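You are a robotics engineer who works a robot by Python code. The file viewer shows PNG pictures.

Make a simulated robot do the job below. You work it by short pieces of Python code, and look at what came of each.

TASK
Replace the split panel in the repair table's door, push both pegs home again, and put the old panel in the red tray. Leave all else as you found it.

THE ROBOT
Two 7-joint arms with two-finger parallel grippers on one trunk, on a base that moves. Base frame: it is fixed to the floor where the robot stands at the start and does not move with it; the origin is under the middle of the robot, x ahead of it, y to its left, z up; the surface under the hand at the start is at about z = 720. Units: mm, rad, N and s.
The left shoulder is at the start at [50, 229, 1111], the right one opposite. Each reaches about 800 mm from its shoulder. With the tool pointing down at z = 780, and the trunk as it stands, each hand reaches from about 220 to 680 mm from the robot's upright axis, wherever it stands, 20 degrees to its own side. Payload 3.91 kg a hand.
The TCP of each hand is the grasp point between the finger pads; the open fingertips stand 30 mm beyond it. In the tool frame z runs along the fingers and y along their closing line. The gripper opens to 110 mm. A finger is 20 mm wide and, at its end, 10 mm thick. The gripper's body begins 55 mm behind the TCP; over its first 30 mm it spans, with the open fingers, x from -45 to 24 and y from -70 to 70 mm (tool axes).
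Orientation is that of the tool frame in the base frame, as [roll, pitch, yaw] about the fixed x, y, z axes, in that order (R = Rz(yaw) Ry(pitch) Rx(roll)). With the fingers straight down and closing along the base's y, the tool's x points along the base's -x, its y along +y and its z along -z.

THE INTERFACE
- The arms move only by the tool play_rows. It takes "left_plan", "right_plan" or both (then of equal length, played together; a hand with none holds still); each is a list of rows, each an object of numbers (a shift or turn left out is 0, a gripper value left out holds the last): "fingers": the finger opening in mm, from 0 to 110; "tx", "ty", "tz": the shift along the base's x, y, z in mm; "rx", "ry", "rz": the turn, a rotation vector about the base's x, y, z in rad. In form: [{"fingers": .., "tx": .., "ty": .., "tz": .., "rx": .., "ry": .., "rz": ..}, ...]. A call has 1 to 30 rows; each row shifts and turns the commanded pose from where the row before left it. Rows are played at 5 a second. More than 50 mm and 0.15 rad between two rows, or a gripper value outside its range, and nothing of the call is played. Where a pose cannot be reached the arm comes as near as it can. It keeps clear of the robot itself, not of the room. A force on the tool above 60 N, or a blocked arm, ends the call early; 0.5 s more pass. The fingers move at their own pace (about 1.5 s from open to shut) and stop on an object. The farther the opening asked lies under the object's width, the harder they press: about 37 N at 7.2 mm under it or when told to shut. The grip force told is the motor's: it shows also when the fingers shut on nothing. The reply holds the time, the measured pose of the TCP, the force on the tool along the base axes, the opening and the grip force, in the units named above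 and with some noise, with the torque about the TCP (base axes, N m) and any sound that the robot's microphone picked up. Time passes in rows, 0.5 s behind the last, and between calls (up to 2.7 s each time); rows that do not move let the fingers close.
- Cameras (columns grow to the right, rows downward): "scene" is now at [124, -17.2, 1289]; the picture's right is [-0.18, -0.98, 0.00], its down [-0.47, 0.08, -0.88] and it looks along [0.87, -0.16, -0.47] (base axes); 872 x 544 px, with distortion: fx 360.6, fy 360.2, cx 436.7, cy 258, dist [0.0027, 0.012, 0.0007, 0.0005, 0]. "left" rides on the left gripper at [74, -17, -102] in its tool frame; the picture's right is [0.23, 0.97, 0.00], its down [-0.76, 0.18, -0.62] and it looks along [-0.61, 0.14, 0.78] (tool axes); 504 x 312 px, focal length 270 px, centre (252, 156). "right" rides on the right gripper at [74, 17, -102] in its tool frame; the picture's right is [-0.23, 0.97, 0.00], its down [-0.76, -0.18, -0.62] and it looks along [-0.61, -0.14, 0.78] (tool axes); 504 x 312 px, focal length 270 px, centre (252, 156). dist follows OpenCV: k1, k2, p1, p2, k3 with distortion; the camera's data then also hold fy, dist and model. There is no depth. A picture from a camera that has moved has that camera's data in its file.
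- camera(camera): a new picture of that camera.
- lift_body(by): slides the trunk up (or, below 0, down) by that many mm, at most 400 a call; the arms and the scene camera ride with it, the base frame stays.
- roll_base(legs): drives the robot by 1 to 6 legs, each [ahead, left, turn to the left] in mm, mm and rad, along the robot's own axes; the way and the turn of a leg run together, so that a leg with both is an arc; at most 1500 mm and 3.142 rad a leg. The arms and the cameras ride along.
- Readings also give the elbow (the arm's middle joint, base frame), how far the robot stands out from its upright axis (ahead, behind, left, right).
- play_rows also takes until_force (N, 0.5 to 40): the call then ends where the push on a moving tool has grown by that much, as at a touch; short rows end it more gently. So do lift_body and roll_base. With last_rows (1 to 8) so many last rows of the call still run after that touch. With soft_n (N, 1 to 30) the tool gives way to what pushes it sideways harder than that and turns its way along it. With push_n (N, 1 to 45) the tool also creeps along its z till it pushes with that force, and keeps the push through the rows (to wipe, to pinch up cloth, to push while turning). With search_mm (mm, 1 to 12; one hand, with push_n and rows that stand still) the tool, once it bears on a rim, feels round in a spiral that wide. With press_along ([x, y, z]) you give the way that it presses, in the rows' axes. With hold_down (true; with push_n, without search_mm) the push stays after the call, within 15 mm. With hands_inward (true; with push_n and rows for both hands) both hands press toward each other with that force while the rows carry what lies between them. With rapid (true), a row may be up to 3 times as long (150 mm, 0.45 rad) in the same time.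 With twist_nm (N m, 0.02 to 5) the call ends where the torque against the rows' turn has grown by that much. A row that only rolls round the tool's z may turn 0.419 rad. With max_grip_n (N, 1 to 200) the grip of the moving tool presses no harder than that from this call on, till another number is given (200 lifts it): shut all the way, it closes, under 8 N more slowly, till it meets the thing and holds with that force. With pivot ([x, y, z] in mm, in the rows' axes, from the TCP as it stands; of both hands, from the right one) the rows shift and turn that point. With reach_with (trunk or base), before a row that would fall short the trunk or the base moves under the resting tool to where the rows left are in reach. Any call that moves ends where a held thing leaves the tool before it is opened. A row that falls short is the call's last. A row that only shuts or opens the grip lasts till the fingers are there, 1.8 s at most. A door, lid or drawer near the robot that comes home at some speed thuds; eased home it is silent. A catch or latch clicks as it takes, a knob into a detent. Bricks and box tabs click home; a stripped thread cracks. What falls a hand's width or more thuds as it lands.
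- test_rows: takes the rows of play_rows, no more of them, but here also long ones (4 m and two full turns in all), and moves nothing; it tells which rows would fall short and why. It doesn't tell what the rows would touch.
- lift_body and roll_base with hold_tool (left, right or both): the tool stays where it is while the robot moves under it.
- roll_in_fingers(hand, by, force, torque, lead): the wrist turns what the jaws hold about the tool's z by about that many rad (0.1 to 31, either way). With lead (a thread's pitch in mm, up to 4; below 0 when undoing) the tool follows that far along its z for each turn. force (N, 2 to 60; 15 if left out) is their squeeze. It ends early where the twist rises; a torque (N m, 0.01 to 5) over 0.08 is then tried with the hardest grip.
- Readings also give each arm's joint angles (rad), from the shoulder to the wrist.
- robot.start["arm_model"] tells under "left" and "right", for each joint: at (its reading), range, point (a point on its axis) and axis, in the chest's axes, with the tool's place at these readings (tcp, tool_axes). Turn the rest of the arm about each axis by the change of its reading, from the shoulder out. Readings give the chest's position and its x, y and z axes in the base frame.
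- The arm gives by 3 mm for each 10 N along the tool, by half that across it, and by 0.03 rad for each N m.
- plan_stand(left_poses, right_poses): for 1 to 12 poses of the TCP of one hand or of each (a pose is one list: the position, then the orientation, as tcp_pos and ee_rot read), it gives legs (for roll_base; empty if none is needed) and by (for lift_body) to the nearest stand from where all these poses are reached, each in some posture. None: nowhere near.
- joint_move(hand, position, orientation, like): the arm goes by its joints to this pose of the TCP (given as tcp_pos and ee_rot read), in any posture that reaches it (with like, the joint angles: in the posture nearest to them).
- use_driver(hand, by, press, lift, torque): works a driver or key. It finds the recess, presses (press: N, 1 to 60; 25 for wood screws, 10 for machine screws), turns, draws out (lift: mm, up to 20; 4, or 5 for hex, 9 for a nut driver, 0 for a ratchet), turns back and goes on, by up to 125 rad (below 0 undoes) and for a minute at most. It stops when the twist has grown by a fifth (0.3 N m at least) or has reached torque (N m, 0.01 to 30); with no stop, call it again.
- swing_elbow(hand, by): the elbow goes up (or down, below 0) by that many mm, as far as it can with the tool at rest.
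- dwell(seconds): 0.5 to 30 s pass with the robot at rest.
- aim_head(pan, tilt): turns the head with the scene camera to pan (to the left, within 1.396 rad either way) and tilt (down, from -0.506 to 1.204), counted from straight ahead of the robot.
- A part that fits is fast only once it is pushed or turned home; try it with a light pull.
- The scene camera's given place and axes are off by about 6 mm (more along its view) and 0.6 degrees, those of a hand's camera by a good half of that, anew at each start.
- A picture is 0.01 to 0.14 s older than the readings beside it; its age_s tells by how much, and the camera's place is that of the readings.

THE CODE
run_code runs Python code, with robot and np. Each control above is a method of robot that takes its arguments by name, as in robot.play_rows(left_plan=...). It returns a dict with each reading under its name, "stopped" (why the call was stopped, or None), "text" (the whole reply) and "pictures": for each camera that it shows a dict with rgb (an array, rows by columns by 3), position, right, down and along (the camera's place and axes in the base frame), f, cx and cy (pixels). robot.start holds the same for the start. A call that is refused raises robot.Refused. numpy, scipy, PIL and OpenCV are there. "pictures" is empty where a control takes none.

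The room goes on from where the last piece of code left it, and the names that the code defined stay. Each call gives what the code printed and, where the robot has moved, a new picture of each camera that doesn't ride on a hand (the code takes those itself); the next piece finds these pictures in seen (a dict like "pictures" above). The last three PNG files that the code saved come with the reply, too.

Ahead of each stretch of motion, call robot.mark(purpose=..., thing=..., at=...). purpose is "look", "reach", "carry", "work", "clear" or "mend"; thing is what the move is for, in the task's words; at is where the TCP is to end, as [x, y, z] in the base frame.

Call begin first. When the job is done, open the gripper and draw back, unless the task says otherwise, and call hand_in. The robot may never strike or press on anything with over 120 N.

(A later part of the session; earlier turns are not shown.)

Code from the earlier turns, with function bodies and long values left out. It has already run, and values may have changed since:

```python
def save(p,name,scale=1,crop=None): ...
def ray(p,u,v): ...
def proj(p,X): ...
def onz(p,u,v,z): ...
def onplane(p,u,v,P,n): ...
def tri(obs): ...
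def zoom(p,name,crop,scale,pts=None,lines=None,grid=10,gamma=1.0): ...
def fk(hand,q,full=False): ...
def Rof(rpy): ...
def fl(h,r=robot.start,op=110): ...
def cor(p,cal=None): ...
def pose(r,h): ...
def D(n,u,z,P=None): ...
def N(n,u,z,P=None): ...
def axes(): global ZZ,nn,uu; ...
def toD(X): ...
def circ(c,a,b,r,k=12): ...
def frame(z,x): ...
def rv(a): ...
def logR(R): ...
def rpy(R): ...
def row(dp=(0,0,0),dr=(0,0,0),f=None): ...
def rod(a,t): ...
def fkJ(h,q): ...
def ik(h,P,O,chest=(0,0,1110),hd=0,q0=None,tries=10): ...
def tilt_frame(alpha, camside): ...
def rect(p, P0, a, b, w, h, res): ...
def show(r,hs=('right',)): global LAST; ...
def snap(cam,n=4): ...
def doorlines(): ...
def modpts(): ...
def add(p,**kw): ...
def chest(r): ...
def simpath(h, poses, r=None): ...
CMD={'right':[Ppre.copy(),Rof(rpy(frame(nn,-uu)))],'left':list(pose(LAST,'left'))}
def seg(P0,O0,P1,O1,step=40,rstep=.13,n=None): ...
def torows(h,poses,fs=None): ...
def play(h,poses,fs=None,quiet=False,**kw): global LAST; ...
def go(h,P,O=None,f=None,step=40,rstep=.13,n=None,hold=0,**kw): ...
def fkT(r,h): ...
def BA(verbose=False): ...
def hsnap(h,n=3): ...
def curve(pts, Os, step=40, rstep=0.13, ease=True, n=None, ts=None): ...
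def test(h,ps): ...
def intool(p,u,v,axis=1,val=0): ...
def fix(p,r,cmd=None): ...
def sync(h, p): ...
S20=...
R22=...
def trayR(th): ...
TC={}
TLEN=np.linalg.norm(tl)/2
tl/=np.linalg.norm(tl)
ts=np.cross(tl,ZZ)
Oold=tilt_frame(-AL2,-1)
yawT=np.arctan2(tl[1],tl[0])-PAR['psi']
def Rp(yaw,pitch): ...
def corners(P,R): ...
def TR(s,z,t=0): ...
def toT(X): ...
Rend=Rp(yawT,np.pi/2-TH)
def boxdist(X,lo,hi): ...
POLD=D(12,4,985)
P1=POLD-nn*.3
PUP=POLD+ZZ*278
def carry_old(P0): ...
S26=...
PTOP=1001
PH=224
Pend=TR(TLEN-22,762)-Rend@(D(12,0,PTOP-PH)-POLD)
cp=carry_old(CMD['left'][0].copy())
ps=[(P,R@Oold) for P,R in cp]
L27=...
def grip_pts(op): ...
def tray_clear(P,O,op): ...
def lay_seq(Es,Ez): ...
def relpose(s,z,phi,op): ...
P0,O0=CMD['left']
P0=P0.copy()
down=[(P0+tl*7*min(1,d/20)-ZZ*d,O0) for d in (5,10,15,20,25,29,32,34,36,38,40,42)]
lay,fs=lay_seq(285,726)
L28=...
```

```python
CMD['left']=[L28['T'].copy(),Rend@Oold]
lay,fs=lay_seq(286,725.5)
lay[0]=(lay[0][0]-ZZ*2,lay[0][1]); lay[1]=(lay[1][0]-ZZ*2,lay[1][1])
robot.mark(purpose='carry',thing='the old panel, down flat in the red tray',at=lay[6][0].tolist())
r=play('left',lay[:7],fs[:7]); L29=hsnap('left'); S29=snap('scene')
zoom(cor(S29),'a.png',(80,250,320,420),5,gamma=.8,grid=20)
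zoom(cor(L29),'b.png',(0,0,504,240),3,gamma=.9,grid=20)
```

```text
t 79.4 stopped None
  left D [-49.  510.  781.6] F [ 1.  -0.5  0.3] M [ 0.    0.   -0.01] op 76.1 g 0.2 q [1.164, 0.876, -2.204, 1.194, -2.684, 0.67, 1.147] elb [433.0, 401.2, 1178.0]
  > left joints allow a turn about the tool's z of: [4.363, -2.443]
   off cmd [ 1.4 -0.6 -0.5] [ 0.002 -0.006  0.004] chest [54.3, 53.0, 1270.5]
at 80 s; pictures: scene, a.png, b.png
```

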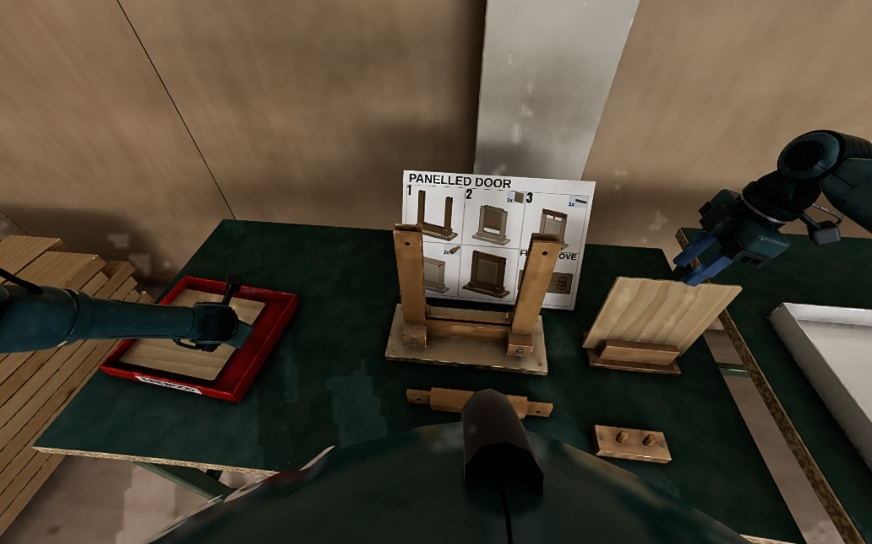

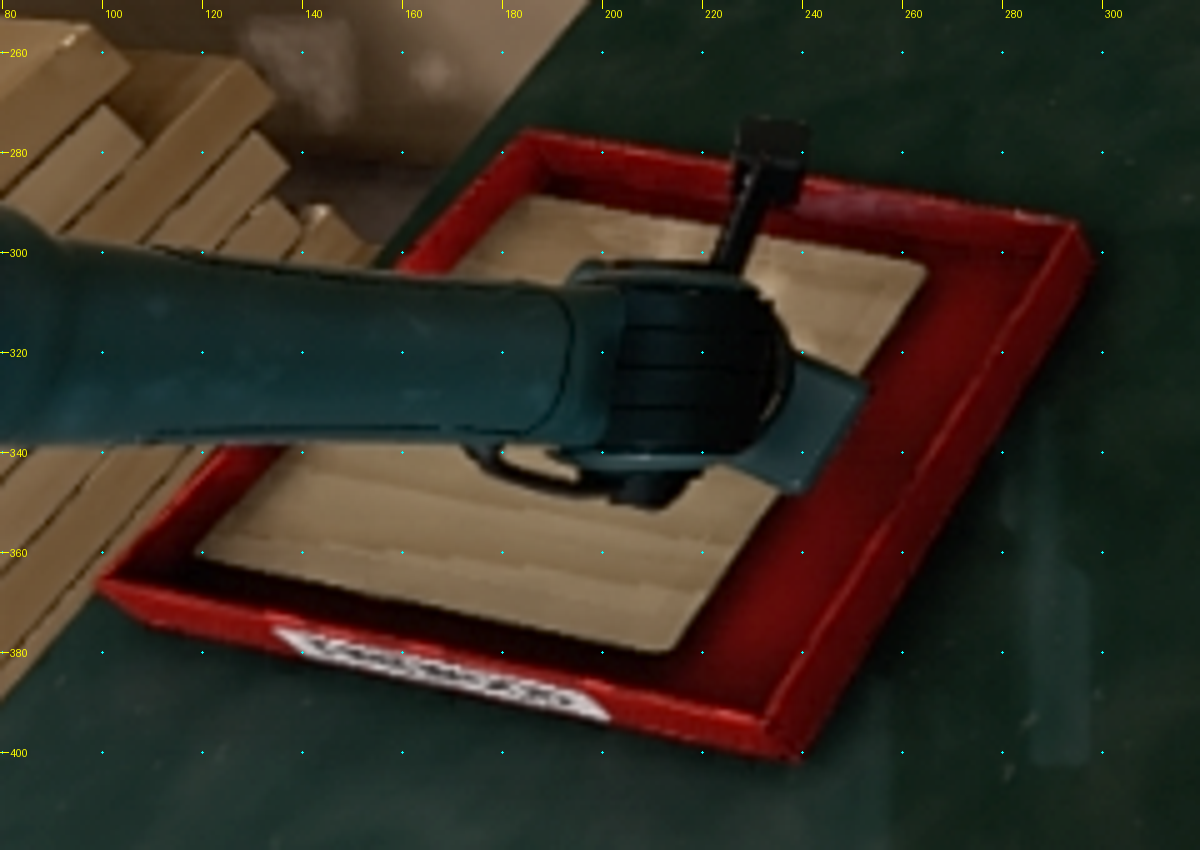

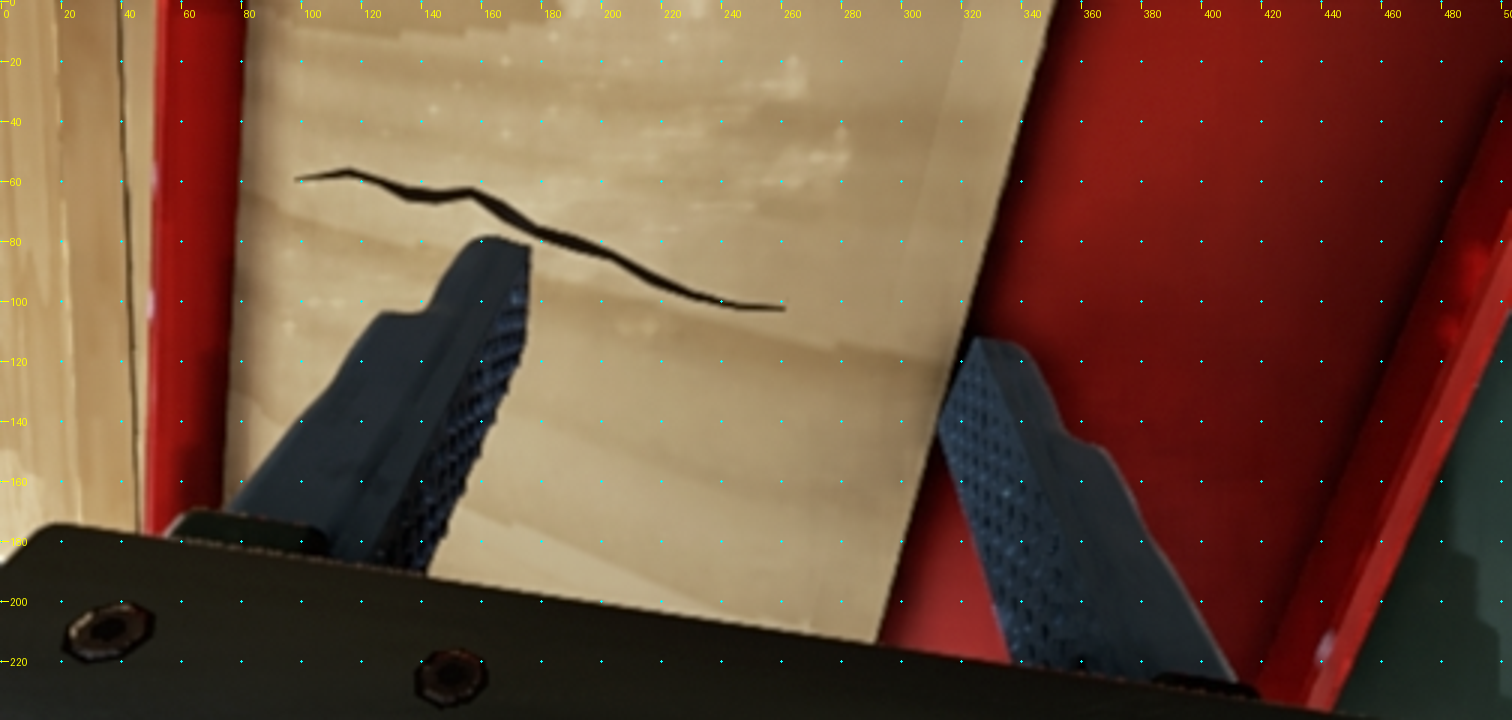

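```python
P0,O0=CMD['left']; P0=P0.copy(); P1=P0+ZZ*190-ts*70-tl*25
robot.mark(purpose='clear',thing='the old panel',at=P1.tolist())
ps=curve([P0,P0-O0[:,2]*70+ZZ*20,P1],[O0,O0],step=45)
if test('left',ps): r=play('left',ps)
L30=hsnap('left'); S30=snap('scene')
add(R22,scr_FR=(301.2,79.9),scr_BR=(234.4,93.5),rack_L=(276.2,10.5),base_FR=(310.7,68.7))
add(S20,pegL0=(295.9,265.3),pegR0=(435.1,241.5))
BA()
def cord(p):
    q=cor(p); d=p.get('dl',np.zeros(6)); q['position']=q['position']+d[:3]
    for k in ('right','down','along'): q[k]=rv(d[3:])@q[k]
    return q
print(toD(R22['T']+R22['dl'][:3]),toD(N(0,0,0)))
for u,v in ((216,0),(224,0),(267,167.5),(271.5,167.5)): print(toD(onz(cord(R22),u,v,956)).round(1))
zoom(cor(S30),'a.png',(80,250,320,420),4,gamma=.8,grid=20)
Ls=[(D(14.5,-250,956),D(14.5,-450,956)),(D(14.5,-250,956),D(10.5,-250,732)),(D(14.5,-450,956),D(10.5,-450,732))]
zoom(cor(S30),'b.png',(570,250,760,385),7,gamma=.8,lines=Ls,pts=modpts())
zoom(cor(S30),'c.png',(380,210,580,385),6,gamma=.8,pts=modpts())
```

```text
7 rows: every row is in reach
t 81.3 stopped None
  left D [-122.7  493.1  971. ] F [-0.4 -0.   0.2] M [-0.    0.04  0.  ] op 76.1 g 0.1 q [1.571, 1.449, -2.096, 1.995, -2.576, 1.105, 0.737] elb [333.8, 520.1, 1257.7]
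  > left joints allow a turn about the tool's z of: [3.84, -2.269]
   off cmd [-0.1  0.5 -1.1] [0.001 0.002 0.003] chest [54.2, 53.0, 1270.5]
dx=551.8(0.5) dy=-137.4(0.3) psi=-0.3624(0.002) scn=-43.3(0.6) scn2=67.0(0.8) scu=155.1(0.3) scz=738.4(1.0) bn=-32.8(0.7) bu=110.2(0.4) bz=762.0(1.1) pn=-58.2(0.6) pu=170.7(0.4) pz=735.9(1.0) iw=89.8(0.2) zb=788.2(1.1) zt=992.7(0.5) top=1037.2(0.4) ow=134.9(0.2) px=435.4(1.6) py=-467.8(1.8) ppsi=-0.3652(0.004) rn=-27.3(1.9) ru=79.8(0.4) rz=733.7(1.2) pw=100.3(1.0) pzb=733.7(3.3) pzt=957.7(2.7) ch=4.6(1.6) lean=0.0219(0.010) fo=1.1(0.2) fz=29.8(0.5) fw=9.5(0.1) tz=719.6(1.6) ro=-0.1662(1.235) th=23.9(0.3) pgu=112.5(0.2) pgz=1014.9(0.3) pgl=17.3(0.4) hn=-178.7(0.6) hu=-300.2(0.4) hd=22.7(0.3) hz=742.3(0.8) bs=51.0(0.3)
scene [ -2.7   3.  -13.5] [ 0.1  -0.11  0.4 ]
right [0.4 0.5 3.9] [-0.16  0.39 -0.5 ]
left [ 0.2 -0.6  5.8] [-0.16  0.09  0.26]
[  13.679 -353.352 1008.099] [   8.295 -350.124    0.   ]
[  17.5 -394.7  956. ]
[  14.  -393.9  956. ]
[  17.4 -252.6  956. ]
[  13.6 -251.4  956. ]
at 81 s; pictures: scene, a.png, b.png, c.png
```

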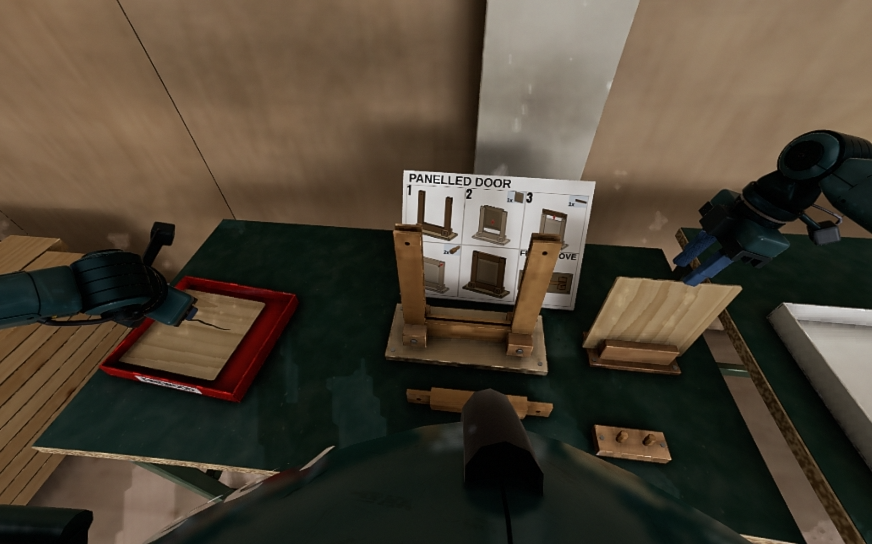

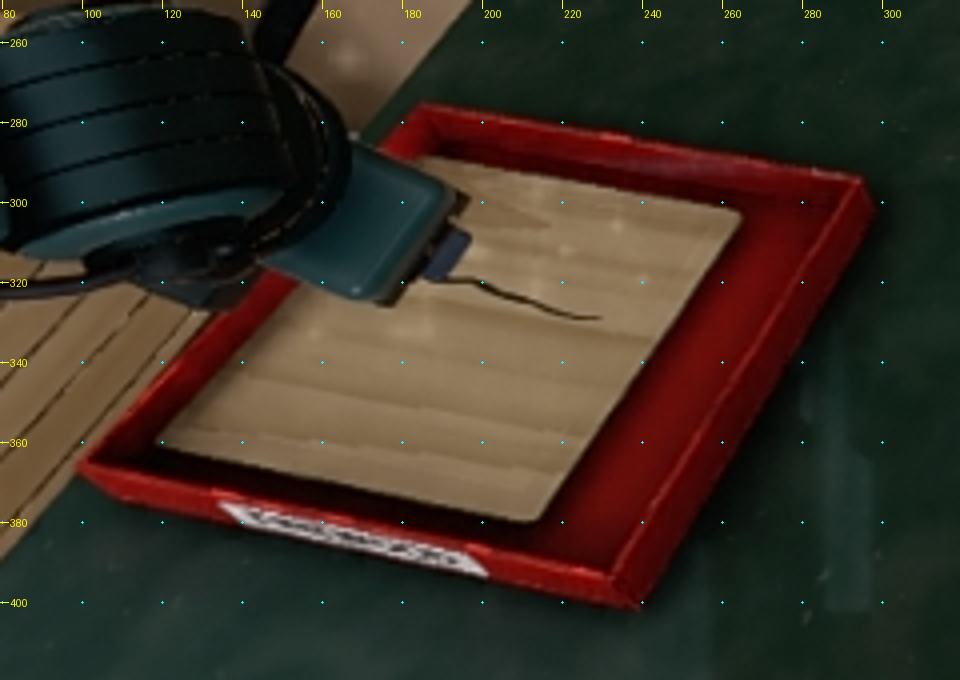

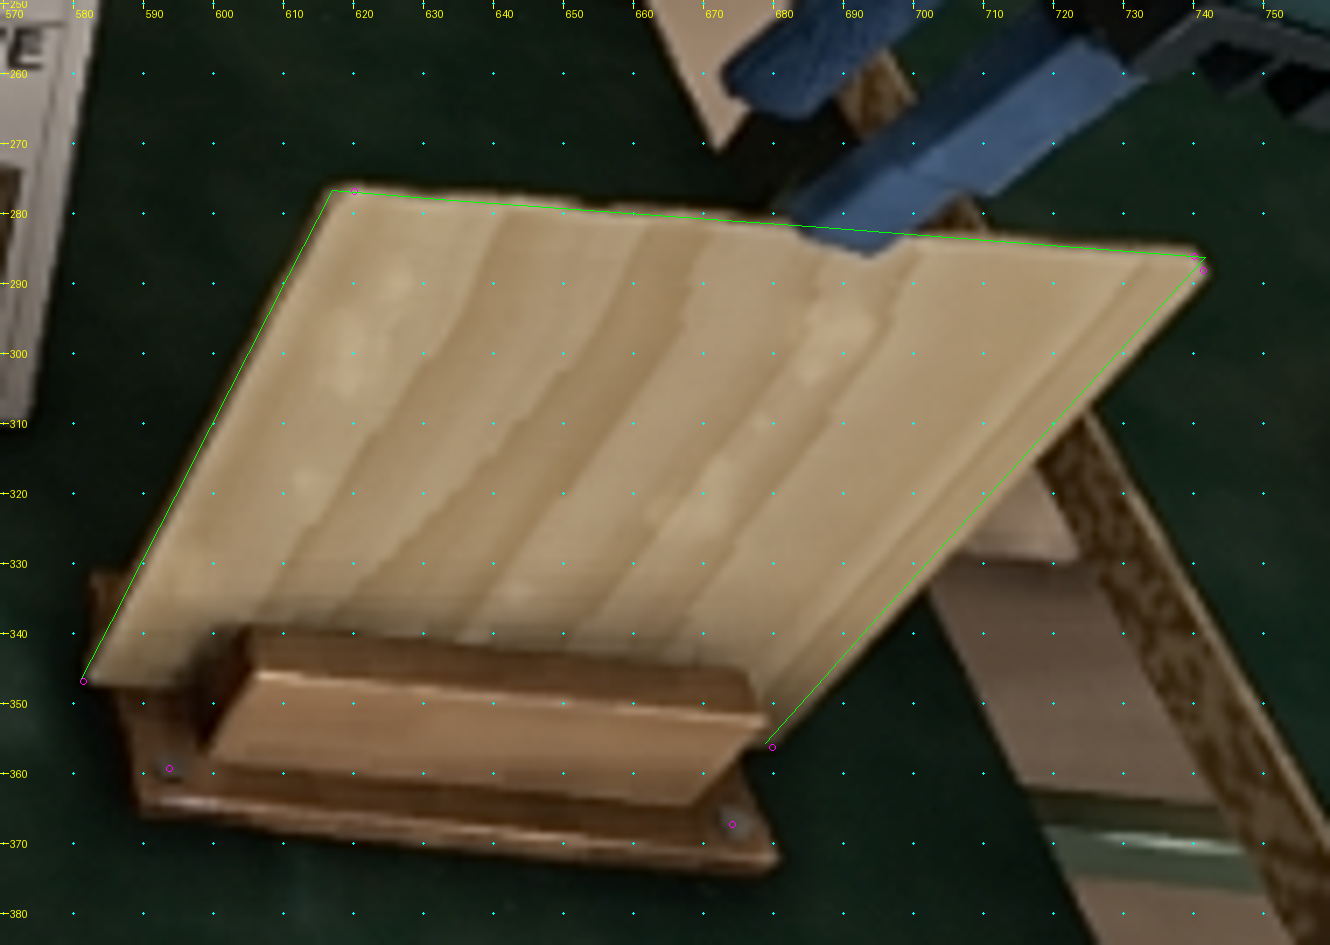

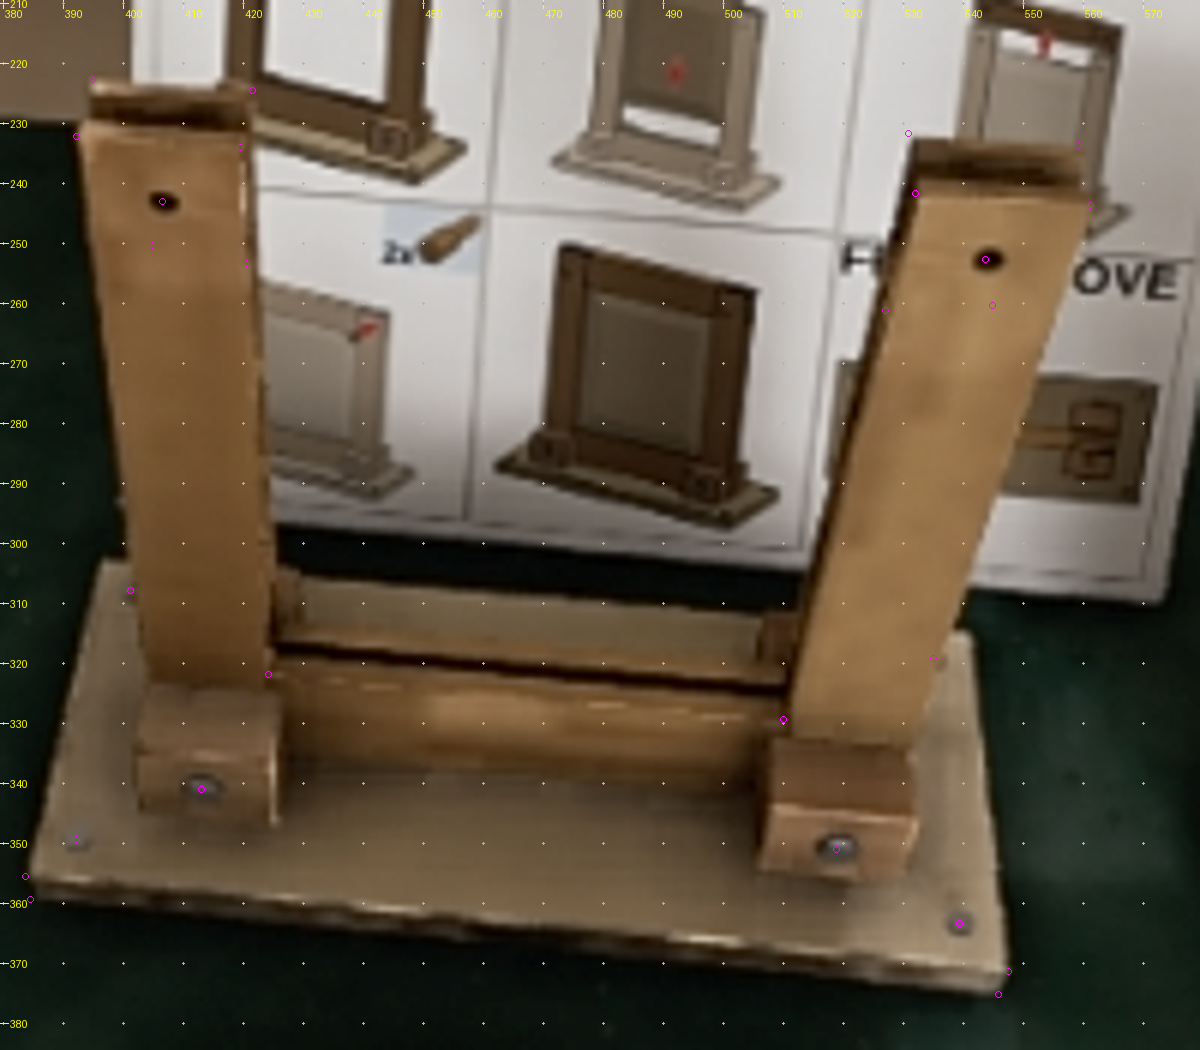

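```python
Onew=tilt_frame(0.1,-1); PNEW=D(12.7,-352,932)
sync('right',R22)
robot.mark(purpose='reach',thing='the new panel',at=PNEW.tolist())
ps=seg(*CMD['right'],PNEW,Onew,n=5)
r=play('right',ps+[ps[-1]]*3,[33,33,33,33,33,0,0,0]); R31=hsnap('right'); r31=r; S31=snap('scene')
print([toD(t).round(1) for t in R31['Ts']])
zoom(cor(R31),'a.png',(170,0,340,215),5,gamma=.9,pts=modpts())
```

```text
t 83.8 stopped None
  right D [  13.3 -353.7  930. ] F [-1.1 -0.6 -0.9] M [-0.02  0.05  0.  ] op 13.5 g 37.0 q [1.016, 0.805, -1.091, 1.141, 1.299, -1.449, -1.304] elb [138.0, -446.6, 1158.4]
  > left_mean force: [-0.09, -0.15, 0.0]
  > right_mean force: [-0.27, -0.34, -0.14]
  > right joints allow a turn about the tool's z of: [4.363, -1.571]
   off cmd [ 0.6 -1.7 -2. ] [-0.004  0.006  0.003] chest [54.4, 52.9, 1270.5]
[array([  13.3, -353.7,  930. ]), array([  10.1, -353. ,  931.1]), array([  12.4, -353.4,  931.5]), array([  12.7, -352. ,  932. ])]
at 84 s; pictures: scene, a.png
```

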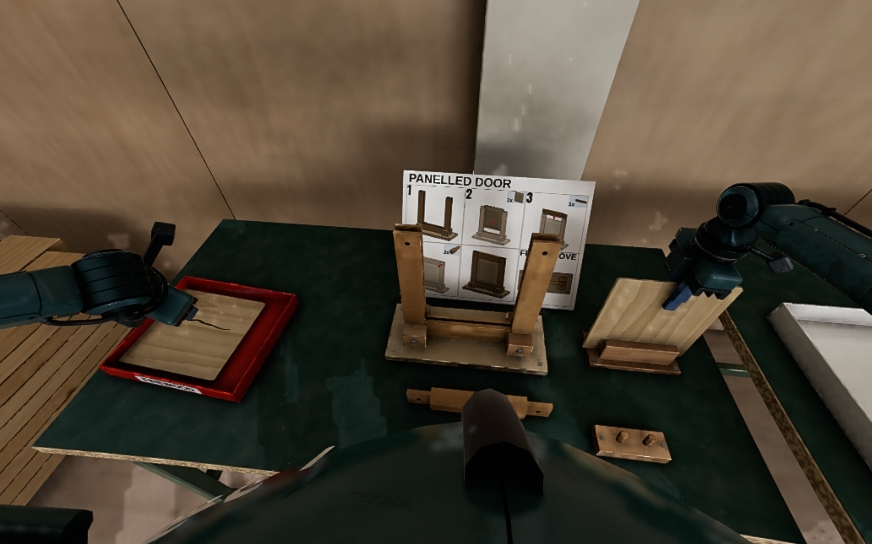

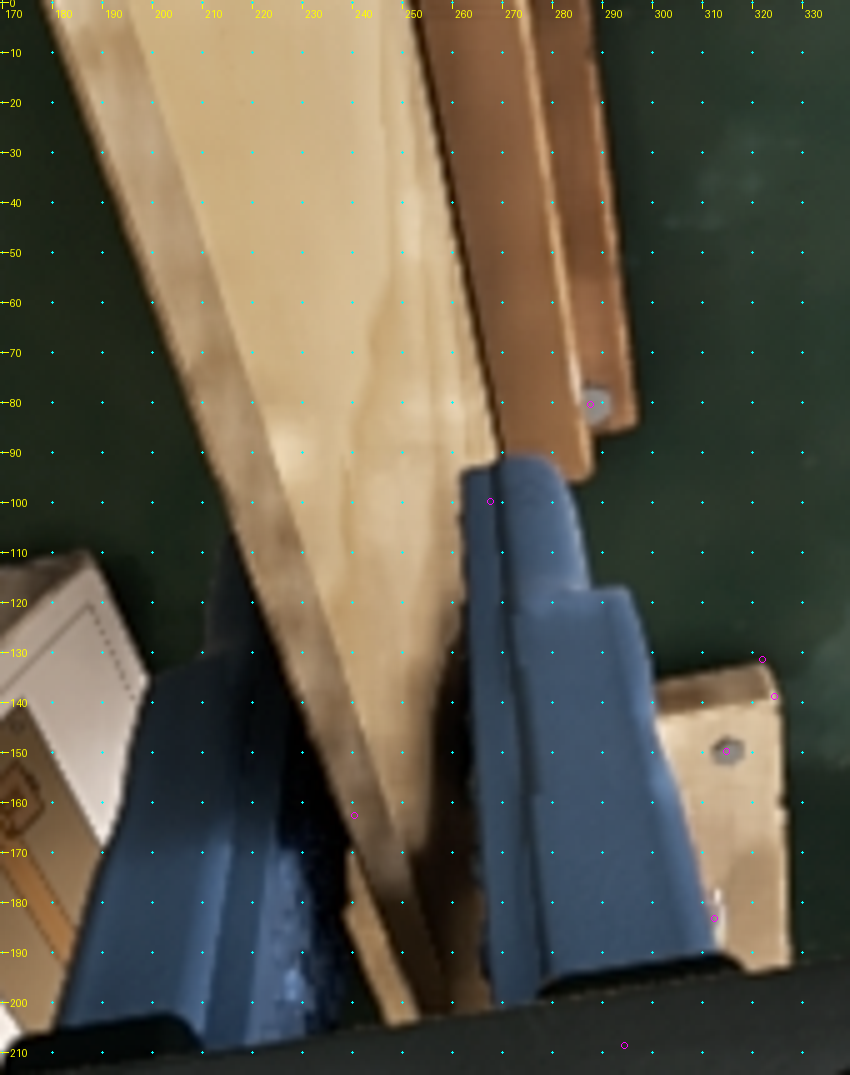

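```python
sync('right',R31); CMD['right'][0]=D(12.2,-353.3,930.8); P0=CMD['right'][0].copy()
POFF=D(12.2,-350.2,732.5)-P0   # bottom middle of the panel from the TCP
Pab=D(12,0,1050)-POFF
way=[P0+ZZ*d for d in (4,14,32,58,92,132,174,216,256)]+[D(12,-340,1222),D(12,-312,1248),D(12,-275,1262),D(12,-232,1266),D(12,-188,1266),D(12,-144,1266),D(12,-100,1265),D(12,-60,1263),D(12,-28,1259),D(12,-10,1254),Pab]
ps=[(P,Onew) for P in way]
robot.mark(purpose='carry',thing='the new panel',at=(D(12,0,777)-POFF).tolist())
def pan_lines(T,O):
    R=O@Onew.T; cs=[T+R@(POFF+uu*u+ZZ*z) for u,z in ((100,224),(-100,224),(-100,0),(100,0))]; return [(cs[i],cs[(i+1)%4]) for i in range(4)]
if test('right',ps+[(D(12,0,777)-POFF,Onew)]):
    r=play('right',ps); R32=hsnap('right'); r32=r; S32=snap('scene')
    print([toD(t).round(1) for t in R32['Ts']])
    Ls=pan_lines(R32['T'],R32['O']); print([toD(a).round(1) for a,b in Ls])
    zoom(cor(S32),'a.png',(370,60,590,270),6,gamma=.8,lines=Ls,pts=modpts())
    zoom(cor(R32),'b.png',(190,0,330,130),8,gamma=.9,pts=modpts())
```

```text
21 rows: every row is in reach
t 88.2 stopped None
  right D [  13.5   -2.5 1249.8] F [-0.   0.3 -3.2] M [-0.05  0.01 -0.04] op 13.5 g 37.1 q [1.848, 0.105, -1.468, 0.956, 1.785, -1.761, -0.658] elb [297.3, -293.0, 1360.1]
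  > right joints allow a turn about the tool's z of: [3.665, -2.269]
   off cmd [1.5 0.6 1.5] [-0.006 -0.001  0.004] chest [54.4, 52.1, 1270.1]
[array([  13.5,   -2.5, 1249.8]), array([  12.3,   -2.3, 1250.7]), array([  14.1,   -4.1, 1248.8]), array([  12. ,   -3.1, 1248.3])]
[array([  12.6,  100.8, 1275.6]), array([  13.2,  -99.2, 1276.4]), array([  13.1, -100.1, 1052.4]), array([  12.4,   99.9, 1051.6])]
at 88 s; pictures: scene, a.png, b.png
```

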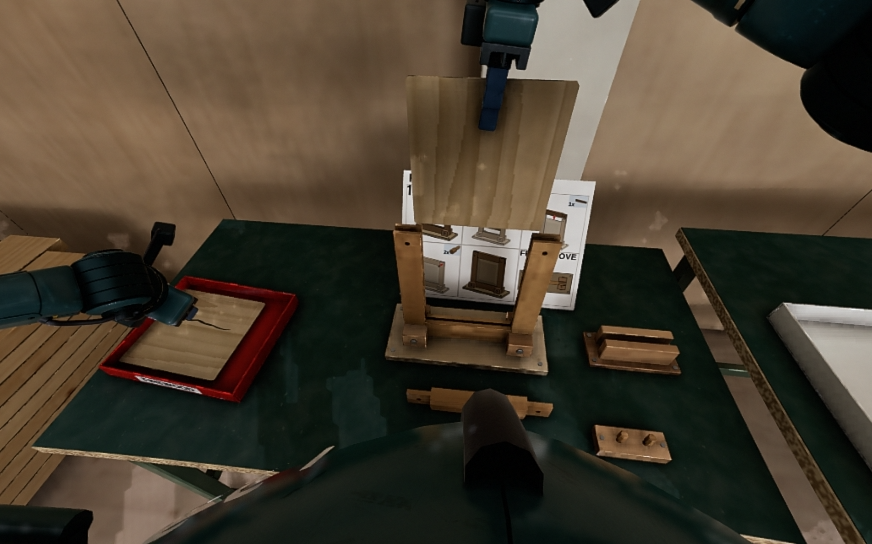

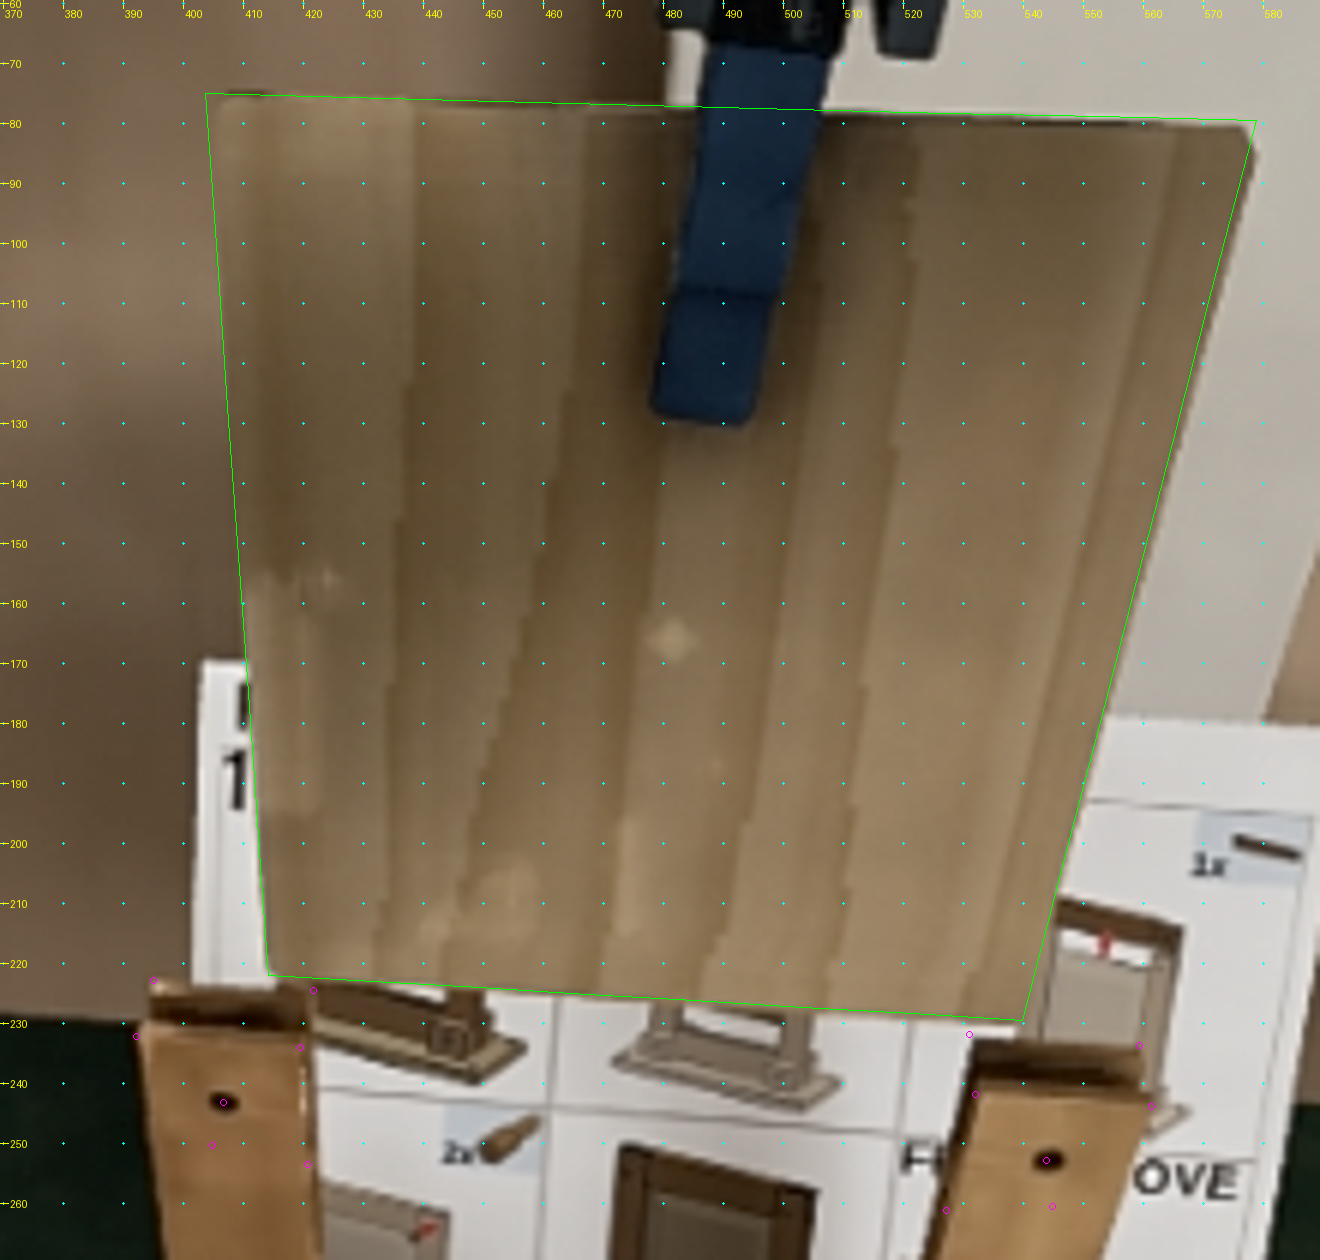

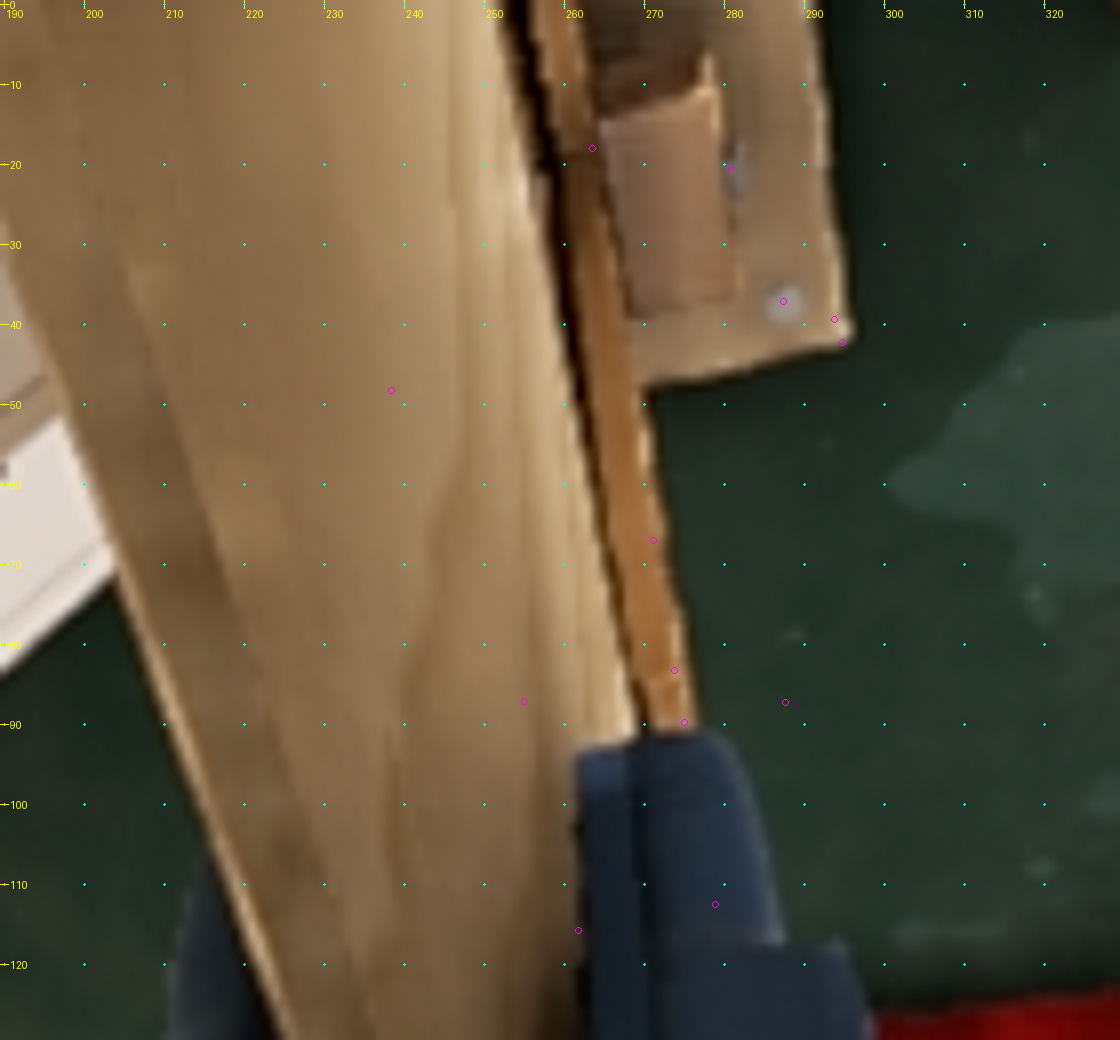

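```python
CMD['right']=[R32['T'].copy(),R32['O'].copy()]
Pin=lambda zb: D(12.1,0,zb)-POFF
ps=[(Pin(z),Onew) for z in np.arange(1047,974,-5)]
r=play('right',ps,until_force=5); R33=hsnap('right'); S33=snap('scene')
Ls=pan_lines(R33['T'],R33['O']); print([toD(a).round(1) for a,b in Ls])
zoom(cor(S33),'a.png',(370,100,590,310),5,gamma=.8,lines=Ls)
zoom(cor(R33),'b.png',(190,0,330,130),6,gamma=.9)
```

```text
t 91.6 stopped stopped in row 15 (right hand): the force on the tool changed by as much as was asked; the commanded pose now lies on the row's line, as far along as the tool got
  right D [  11.9   -3.9 1185.9] F [ 0.2 -0.9 -2.4] M [-0.18 -0.05 -0.04] op 13.5 g 36.9 q [1.749, 0.166, -1.511, 1.1, 1.745, -1.646, -0.604] elb [297.6, -309.4, 1326.3]
  > right joints allow a turn about the tool's z of: [3.665, -2.269]
  > stopped in row 15 (right hand): the force on the tool changed by as much as was asked; the commanded pose now lies on the row's line, as far along as the tool got
   off cmd [-0.2 -0.8 10.6] [ 0.    -0.002  0.   ] chest [54.2, 52.0, 1270.3]
[array([  10.7,   98.9, 1212.3]), array([  11. , -101.1, 1212.2]), array([  11.3, -100.9,  988.2]), array([ 11. ,  99.1, 988.3])]
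at 92 s; pictures: scene, a.png, b.png
```

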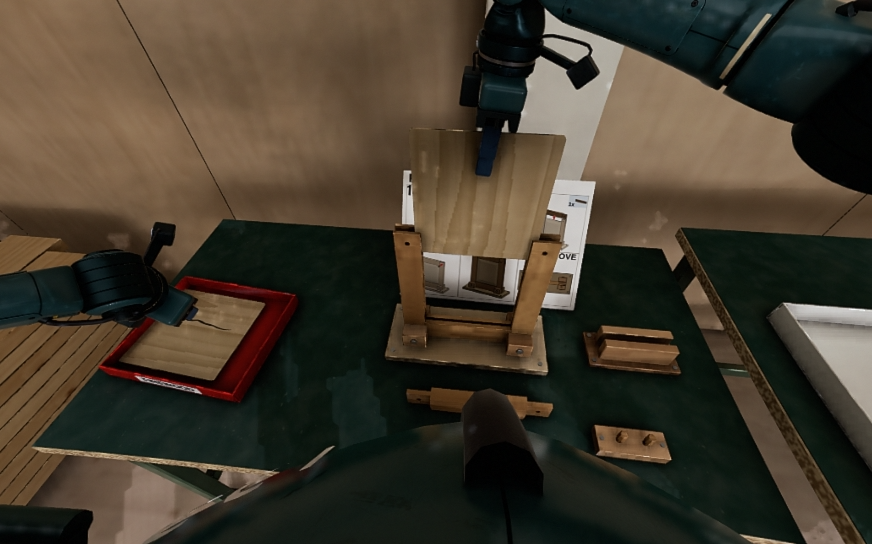

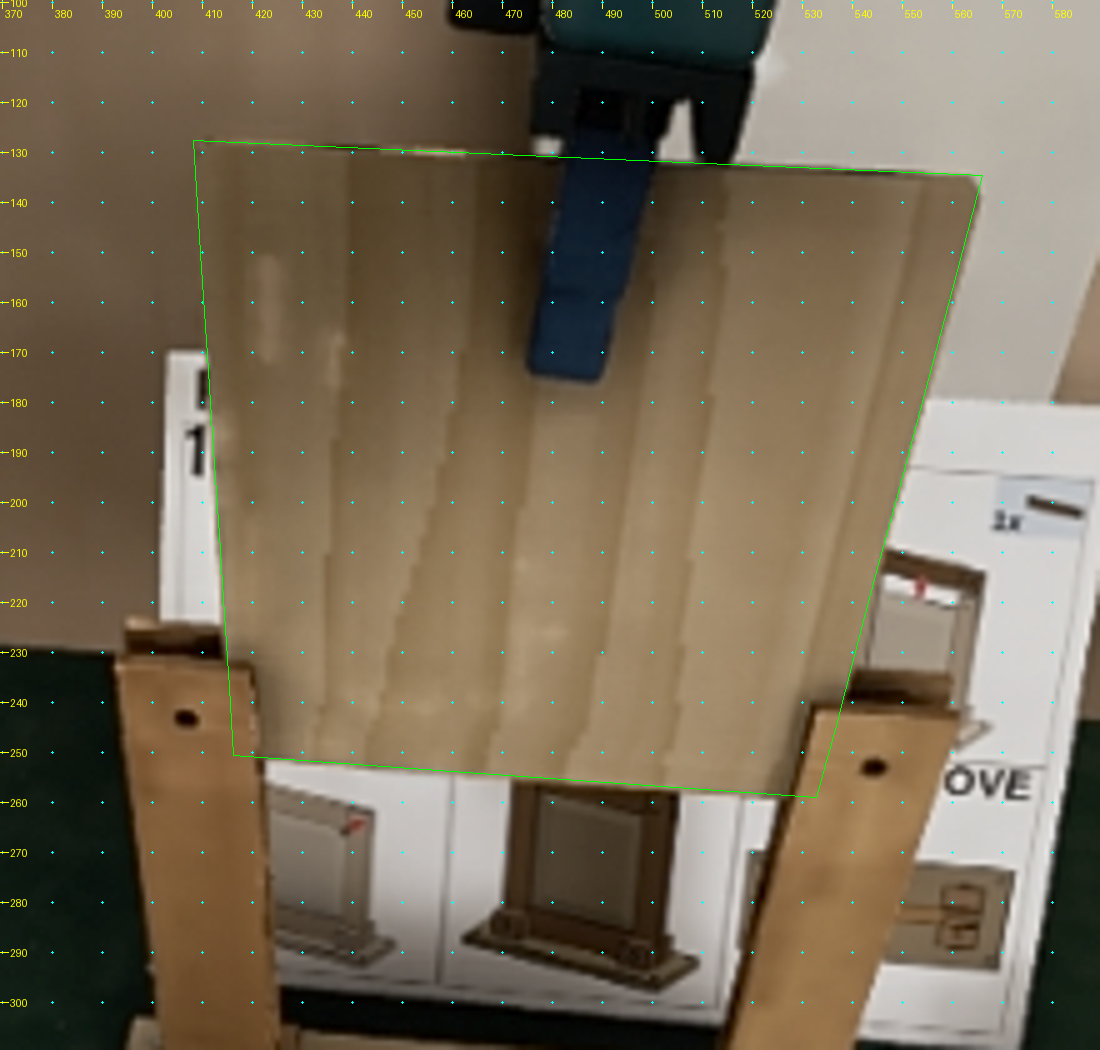

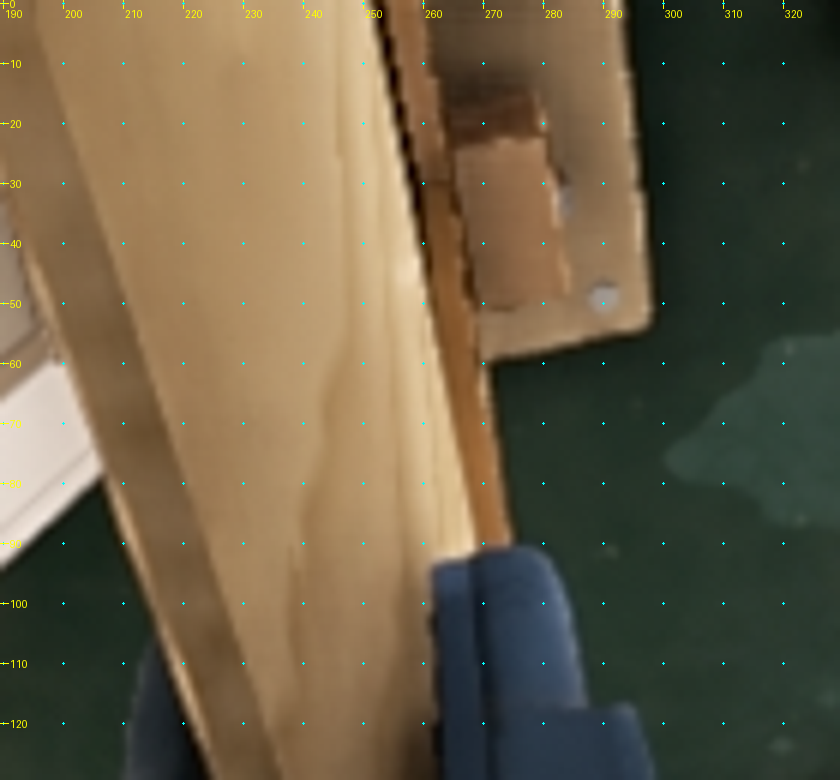

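```python
r=robot.dwell(seconds=1.0); show(r); print(r.keys())
print([toD(t).round(1) for t in R33['Ts']])
# sub-pixel edges of the panel and the holes in the scene picture
def blob(p,u,v,rad=4):
    a=p['rgb'].astype(float).mean(2); u0,v0=int(round(u)),int(round(v)); w=a[v0-rad:v0+rad+1,u0-rad:u0+rad+1]
    bg=np.median(np.r_[w[0],w[-1],w[:,0],w[:,-1]]); m=np.clip(bg*.85-w,0,None); ys,xs=np.mgrid[-rad:rad+1,-rad:rad+1]
    return u0+(m*xs).sum()/m.sum(),v0+(m*ys).sum()/m.sum()
def edge(p,A,B,dirn,span=6,res=5):
    A=np.array(A);B=np.array(B); L=np.linalg.norm(B-A)
    im=rect(p,A-dirn*span,dirn,(B-A)/L,2*span,L,res).astype(float).mean(0)
    g=np.linalg.norm(np.diff(im,axis=0),axis=1); x=(np.arange(len(g))+.5)/res-span; k=g.argmax(); w=np.clip(g-g[k]*.4,0,None)*(abs(x-x[k])<2.5)
    return (w*x).sum()/w.sum()
for S in (S32,S33):
    s=cor(S)
    print([toD(onplane(s,*blob(S,u,v),D(0,0,0),nn)).round(1) for u,v in ((406.7,243),(544.2,252.8))])
    for z0,z1 in ((1062,1085),(1085,1110),(1150,1190)):
        print(z0,100+edge(s,D(10,100,z0),D(10,100,z1),uu),-100+edge(s,D(10,-100,z0),D(10,-100,z1),uu))
```

```text
t 92.6 stopped None
  right D [  12.    -3.9 1185.9] F [ 1.2 -1.2 -3.3] M [-0.13 -0.06 -0.02] op 13.5 g 36.9 q [1.749, 0.166, -1.513, 1.1, 1.745, -1.646, -0.604] elb [297.6, -309.4, 1326.3]
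  > left_mean force: [-0.18, -0.15, 0.18]
  > right_mean force: [0.16, -0.62, -2.84]
dict_keys(['stopped', 'text', 'time', 'left_tcp_pos', 'left_ee_rot', 'left_force', 'left_mean force', 'left_ft_torque', 'left_opening', 'left_grip_force', 'left_joint angles', 'left_elbow', 'right_tcp_pos', 'right_ee_rot', 'right_force', 'right_mean force', 'right_ft_torque', 'right_opening', 'right_grip_force', 'right_joint angles', 'right_elbow', 'trunk travel left (down, up)', 'robot x, y, heading', 'stands out', 'chest position', 'chest axes', 'head pan, tilt', 'pictures'])
[array([  11.9,   -3.9, 1185.9]), array([  10. ,   -4.5, 1187.2]), array([  10.7,   -4.2, 1186.6]), array([  11.9,   -3.9, 1185.9])]
[array([   0. ,  112.3, 1014.8]), array([   0. , -113.3, 1014.8])]
1062 99.76687202246366 -103.92232592552348
1085 99.88999906063101 -99.63077708593362
1150 99.66022874088836 -100.14553758742717
[array([  -0. ,  112.1, 1014.9]), array([  -0. , -113.6, 1014.7])]
1062 99.75963288738845 -104.07994105076926
1085 99.7530789398896 -101.31972848182457
1150 99.18821746874477 -101.97917674754015
at 93 s; pictures: scene
```

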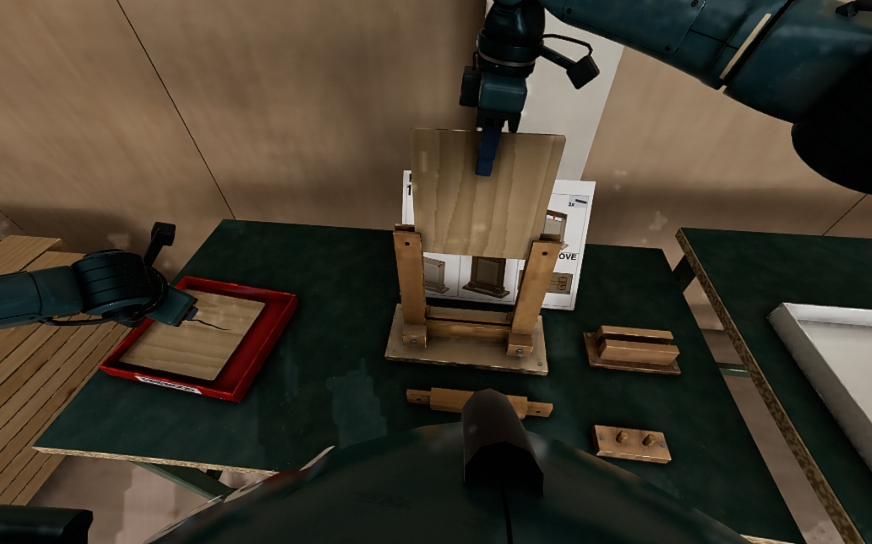

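```python
for S,zb in ((S32,1052),(S33,988)):
    s=cor(S)
    zs=np.arange(max(zb+8,1050),zb+205,20)
    print('L',[round(100+edge(s,D(10,100,z),D(10,100,z+20),uu,4),1) for z in zs])
    print('R',[round(-100+edge(s,D(10,-100,z),D(10,-100,z+20),uu,4),1) for z in zs])
    print('top',[round(edge(s,D(14,u,zb+224),D(14,u+25,zb+224),ZZ,4),1) for u in (65,40,-70,-92)])
    print('bot',[round(edge(s,D(10,u,zb),D(10,u+20,zb),ZZ,5),1) for u in range(60,-90,-20)])
zs=np.arange(840,1020,25)
print('stile L',[round(135+edge(s,D(0,135,z),D(0,135,z+25),uu,4),1) for z in zs])
print('stile R',[round(-135+edge(s,D(0,-135,z),D(0,-135,z+25),uu,4),1) for z in zs])
print([ (np.array([nn,uu,ZZ])@logR(p['O']@Onew.T)).round(4) for p in (R31,R32,R33)])
```

```text
L [np.float64(99.8), np.float64(100.0), np.float64(101.6), np.float64(102.5), np.float64(102.0), np.float64(99.7), np.float64(99.7), np.float64(100.0), np.float64(99.8), np.float64(99.6)]
R [np.float64(-103.3), np.float64(-103.2), np.float64(-99.9), np.float64(-100.0), np.float64(-100.0), np.float64(-100.1), np.float64(-100.2), np.float64(-100.2), np.float64(-100.3), np.float64(-100.3)]
top [np.float64(-0.7), np.float64(-1.9), np.float64(-0.6), np.float64(-0.6)]
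bot [np.float64(-0.6), np.float64(-3.0), np.float64(0.7), np.float64(0.5), np.float64(0.3), np.float64(-3.1), np.float64(0.7), np.float64(0.7)]
L [np.float64(99.9), np.float64(99.9), np.float64(99.6), np.float64(101.3), np.float64(102.5), np.float64(99.0), np.float64(99.3), np.float64(99.6)]
R [np.float64(-102.9), np.float64(-103.0), np.float64(-101.3), np.float64(-101.6), np.float64(-101.7), np.float64(-101.9), np.float64(-102.1), np.float64(-101.9)]
top [np.float64(-1.2), np.float64(-1.0), np.float64(-1.0), np.float64(-1.1)]
bot [np.float64(-0.4), np.float64(-1.0), np.float64(-1.1), np.float64(-0.9), np.float64(-0.7), np.float64(-0.7), np.float64(-0.5), np.float64(-1.2)]
stile L [np.float64(135.0), np.float64(134.8), np.float64(134.3), np.float64(134.4), np.float64(134.3), np.float64(134.4), np.float64(134.5), np.float64(134.2)]
stile R [np.float64(-136.1), np.float64(-135.2), np.float64(-135.5), np.float64(-135.3), np.float64(-136.1), np.float64(-135.5), np.float64(-135.3), np.float64(-135.5)]
[array([-0.004,  0.006,  0.003]), array([-0.004,  0.001,  0.003]), array([ 0.001, -0.001,  0.002])]
at 93 s; pictures: none, as the robot has not moved
```

```python
CMD['right']=[D(11,-4.2,1186.5),Onew]
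Onew2=rv(-nn*0.009-ZZ*0.001)@Onew
Pin=lambda zb: D(11.9,-3.6,zb+198.3)
ps=[(Pin(z),Onew2) for z in (989,988,986,984,981,977,972,967,962)]
r=play('right',ps,until_force=6); R34=hsnap('right'); S34=snap('scene')
print([toD(t).round(1) for t in R34['Ts']])
```

```text
t 94.8 stopped None
  right D [  12.3   -2.7 1160.2] F [-1.2 -0.7 -1.9] M [-0.16  0.2  -0.12] op 13.5 g 36.8 q [1.703, 0.162, -1.527, 1.103, 1.714, -1.614, -0.604] elb [299.2, -311.9, 1311.5]
  > right joints allow a turn about the tool's z of: [3.665, -2.269]
   off cmd [ 0.4  0.9 -0.1] [0.004 0.006 0.004] chest [54.0, 52.0, 1270.4]
[array([  12.3,   -2.7, 1160.2]), array([  11.8,   -1.3, 1159. ]), array([  13. ,   -3. , 1159.3]), array([  11.9,   -3.6, 1160.3])]
at 95 s; pictures: scene
```

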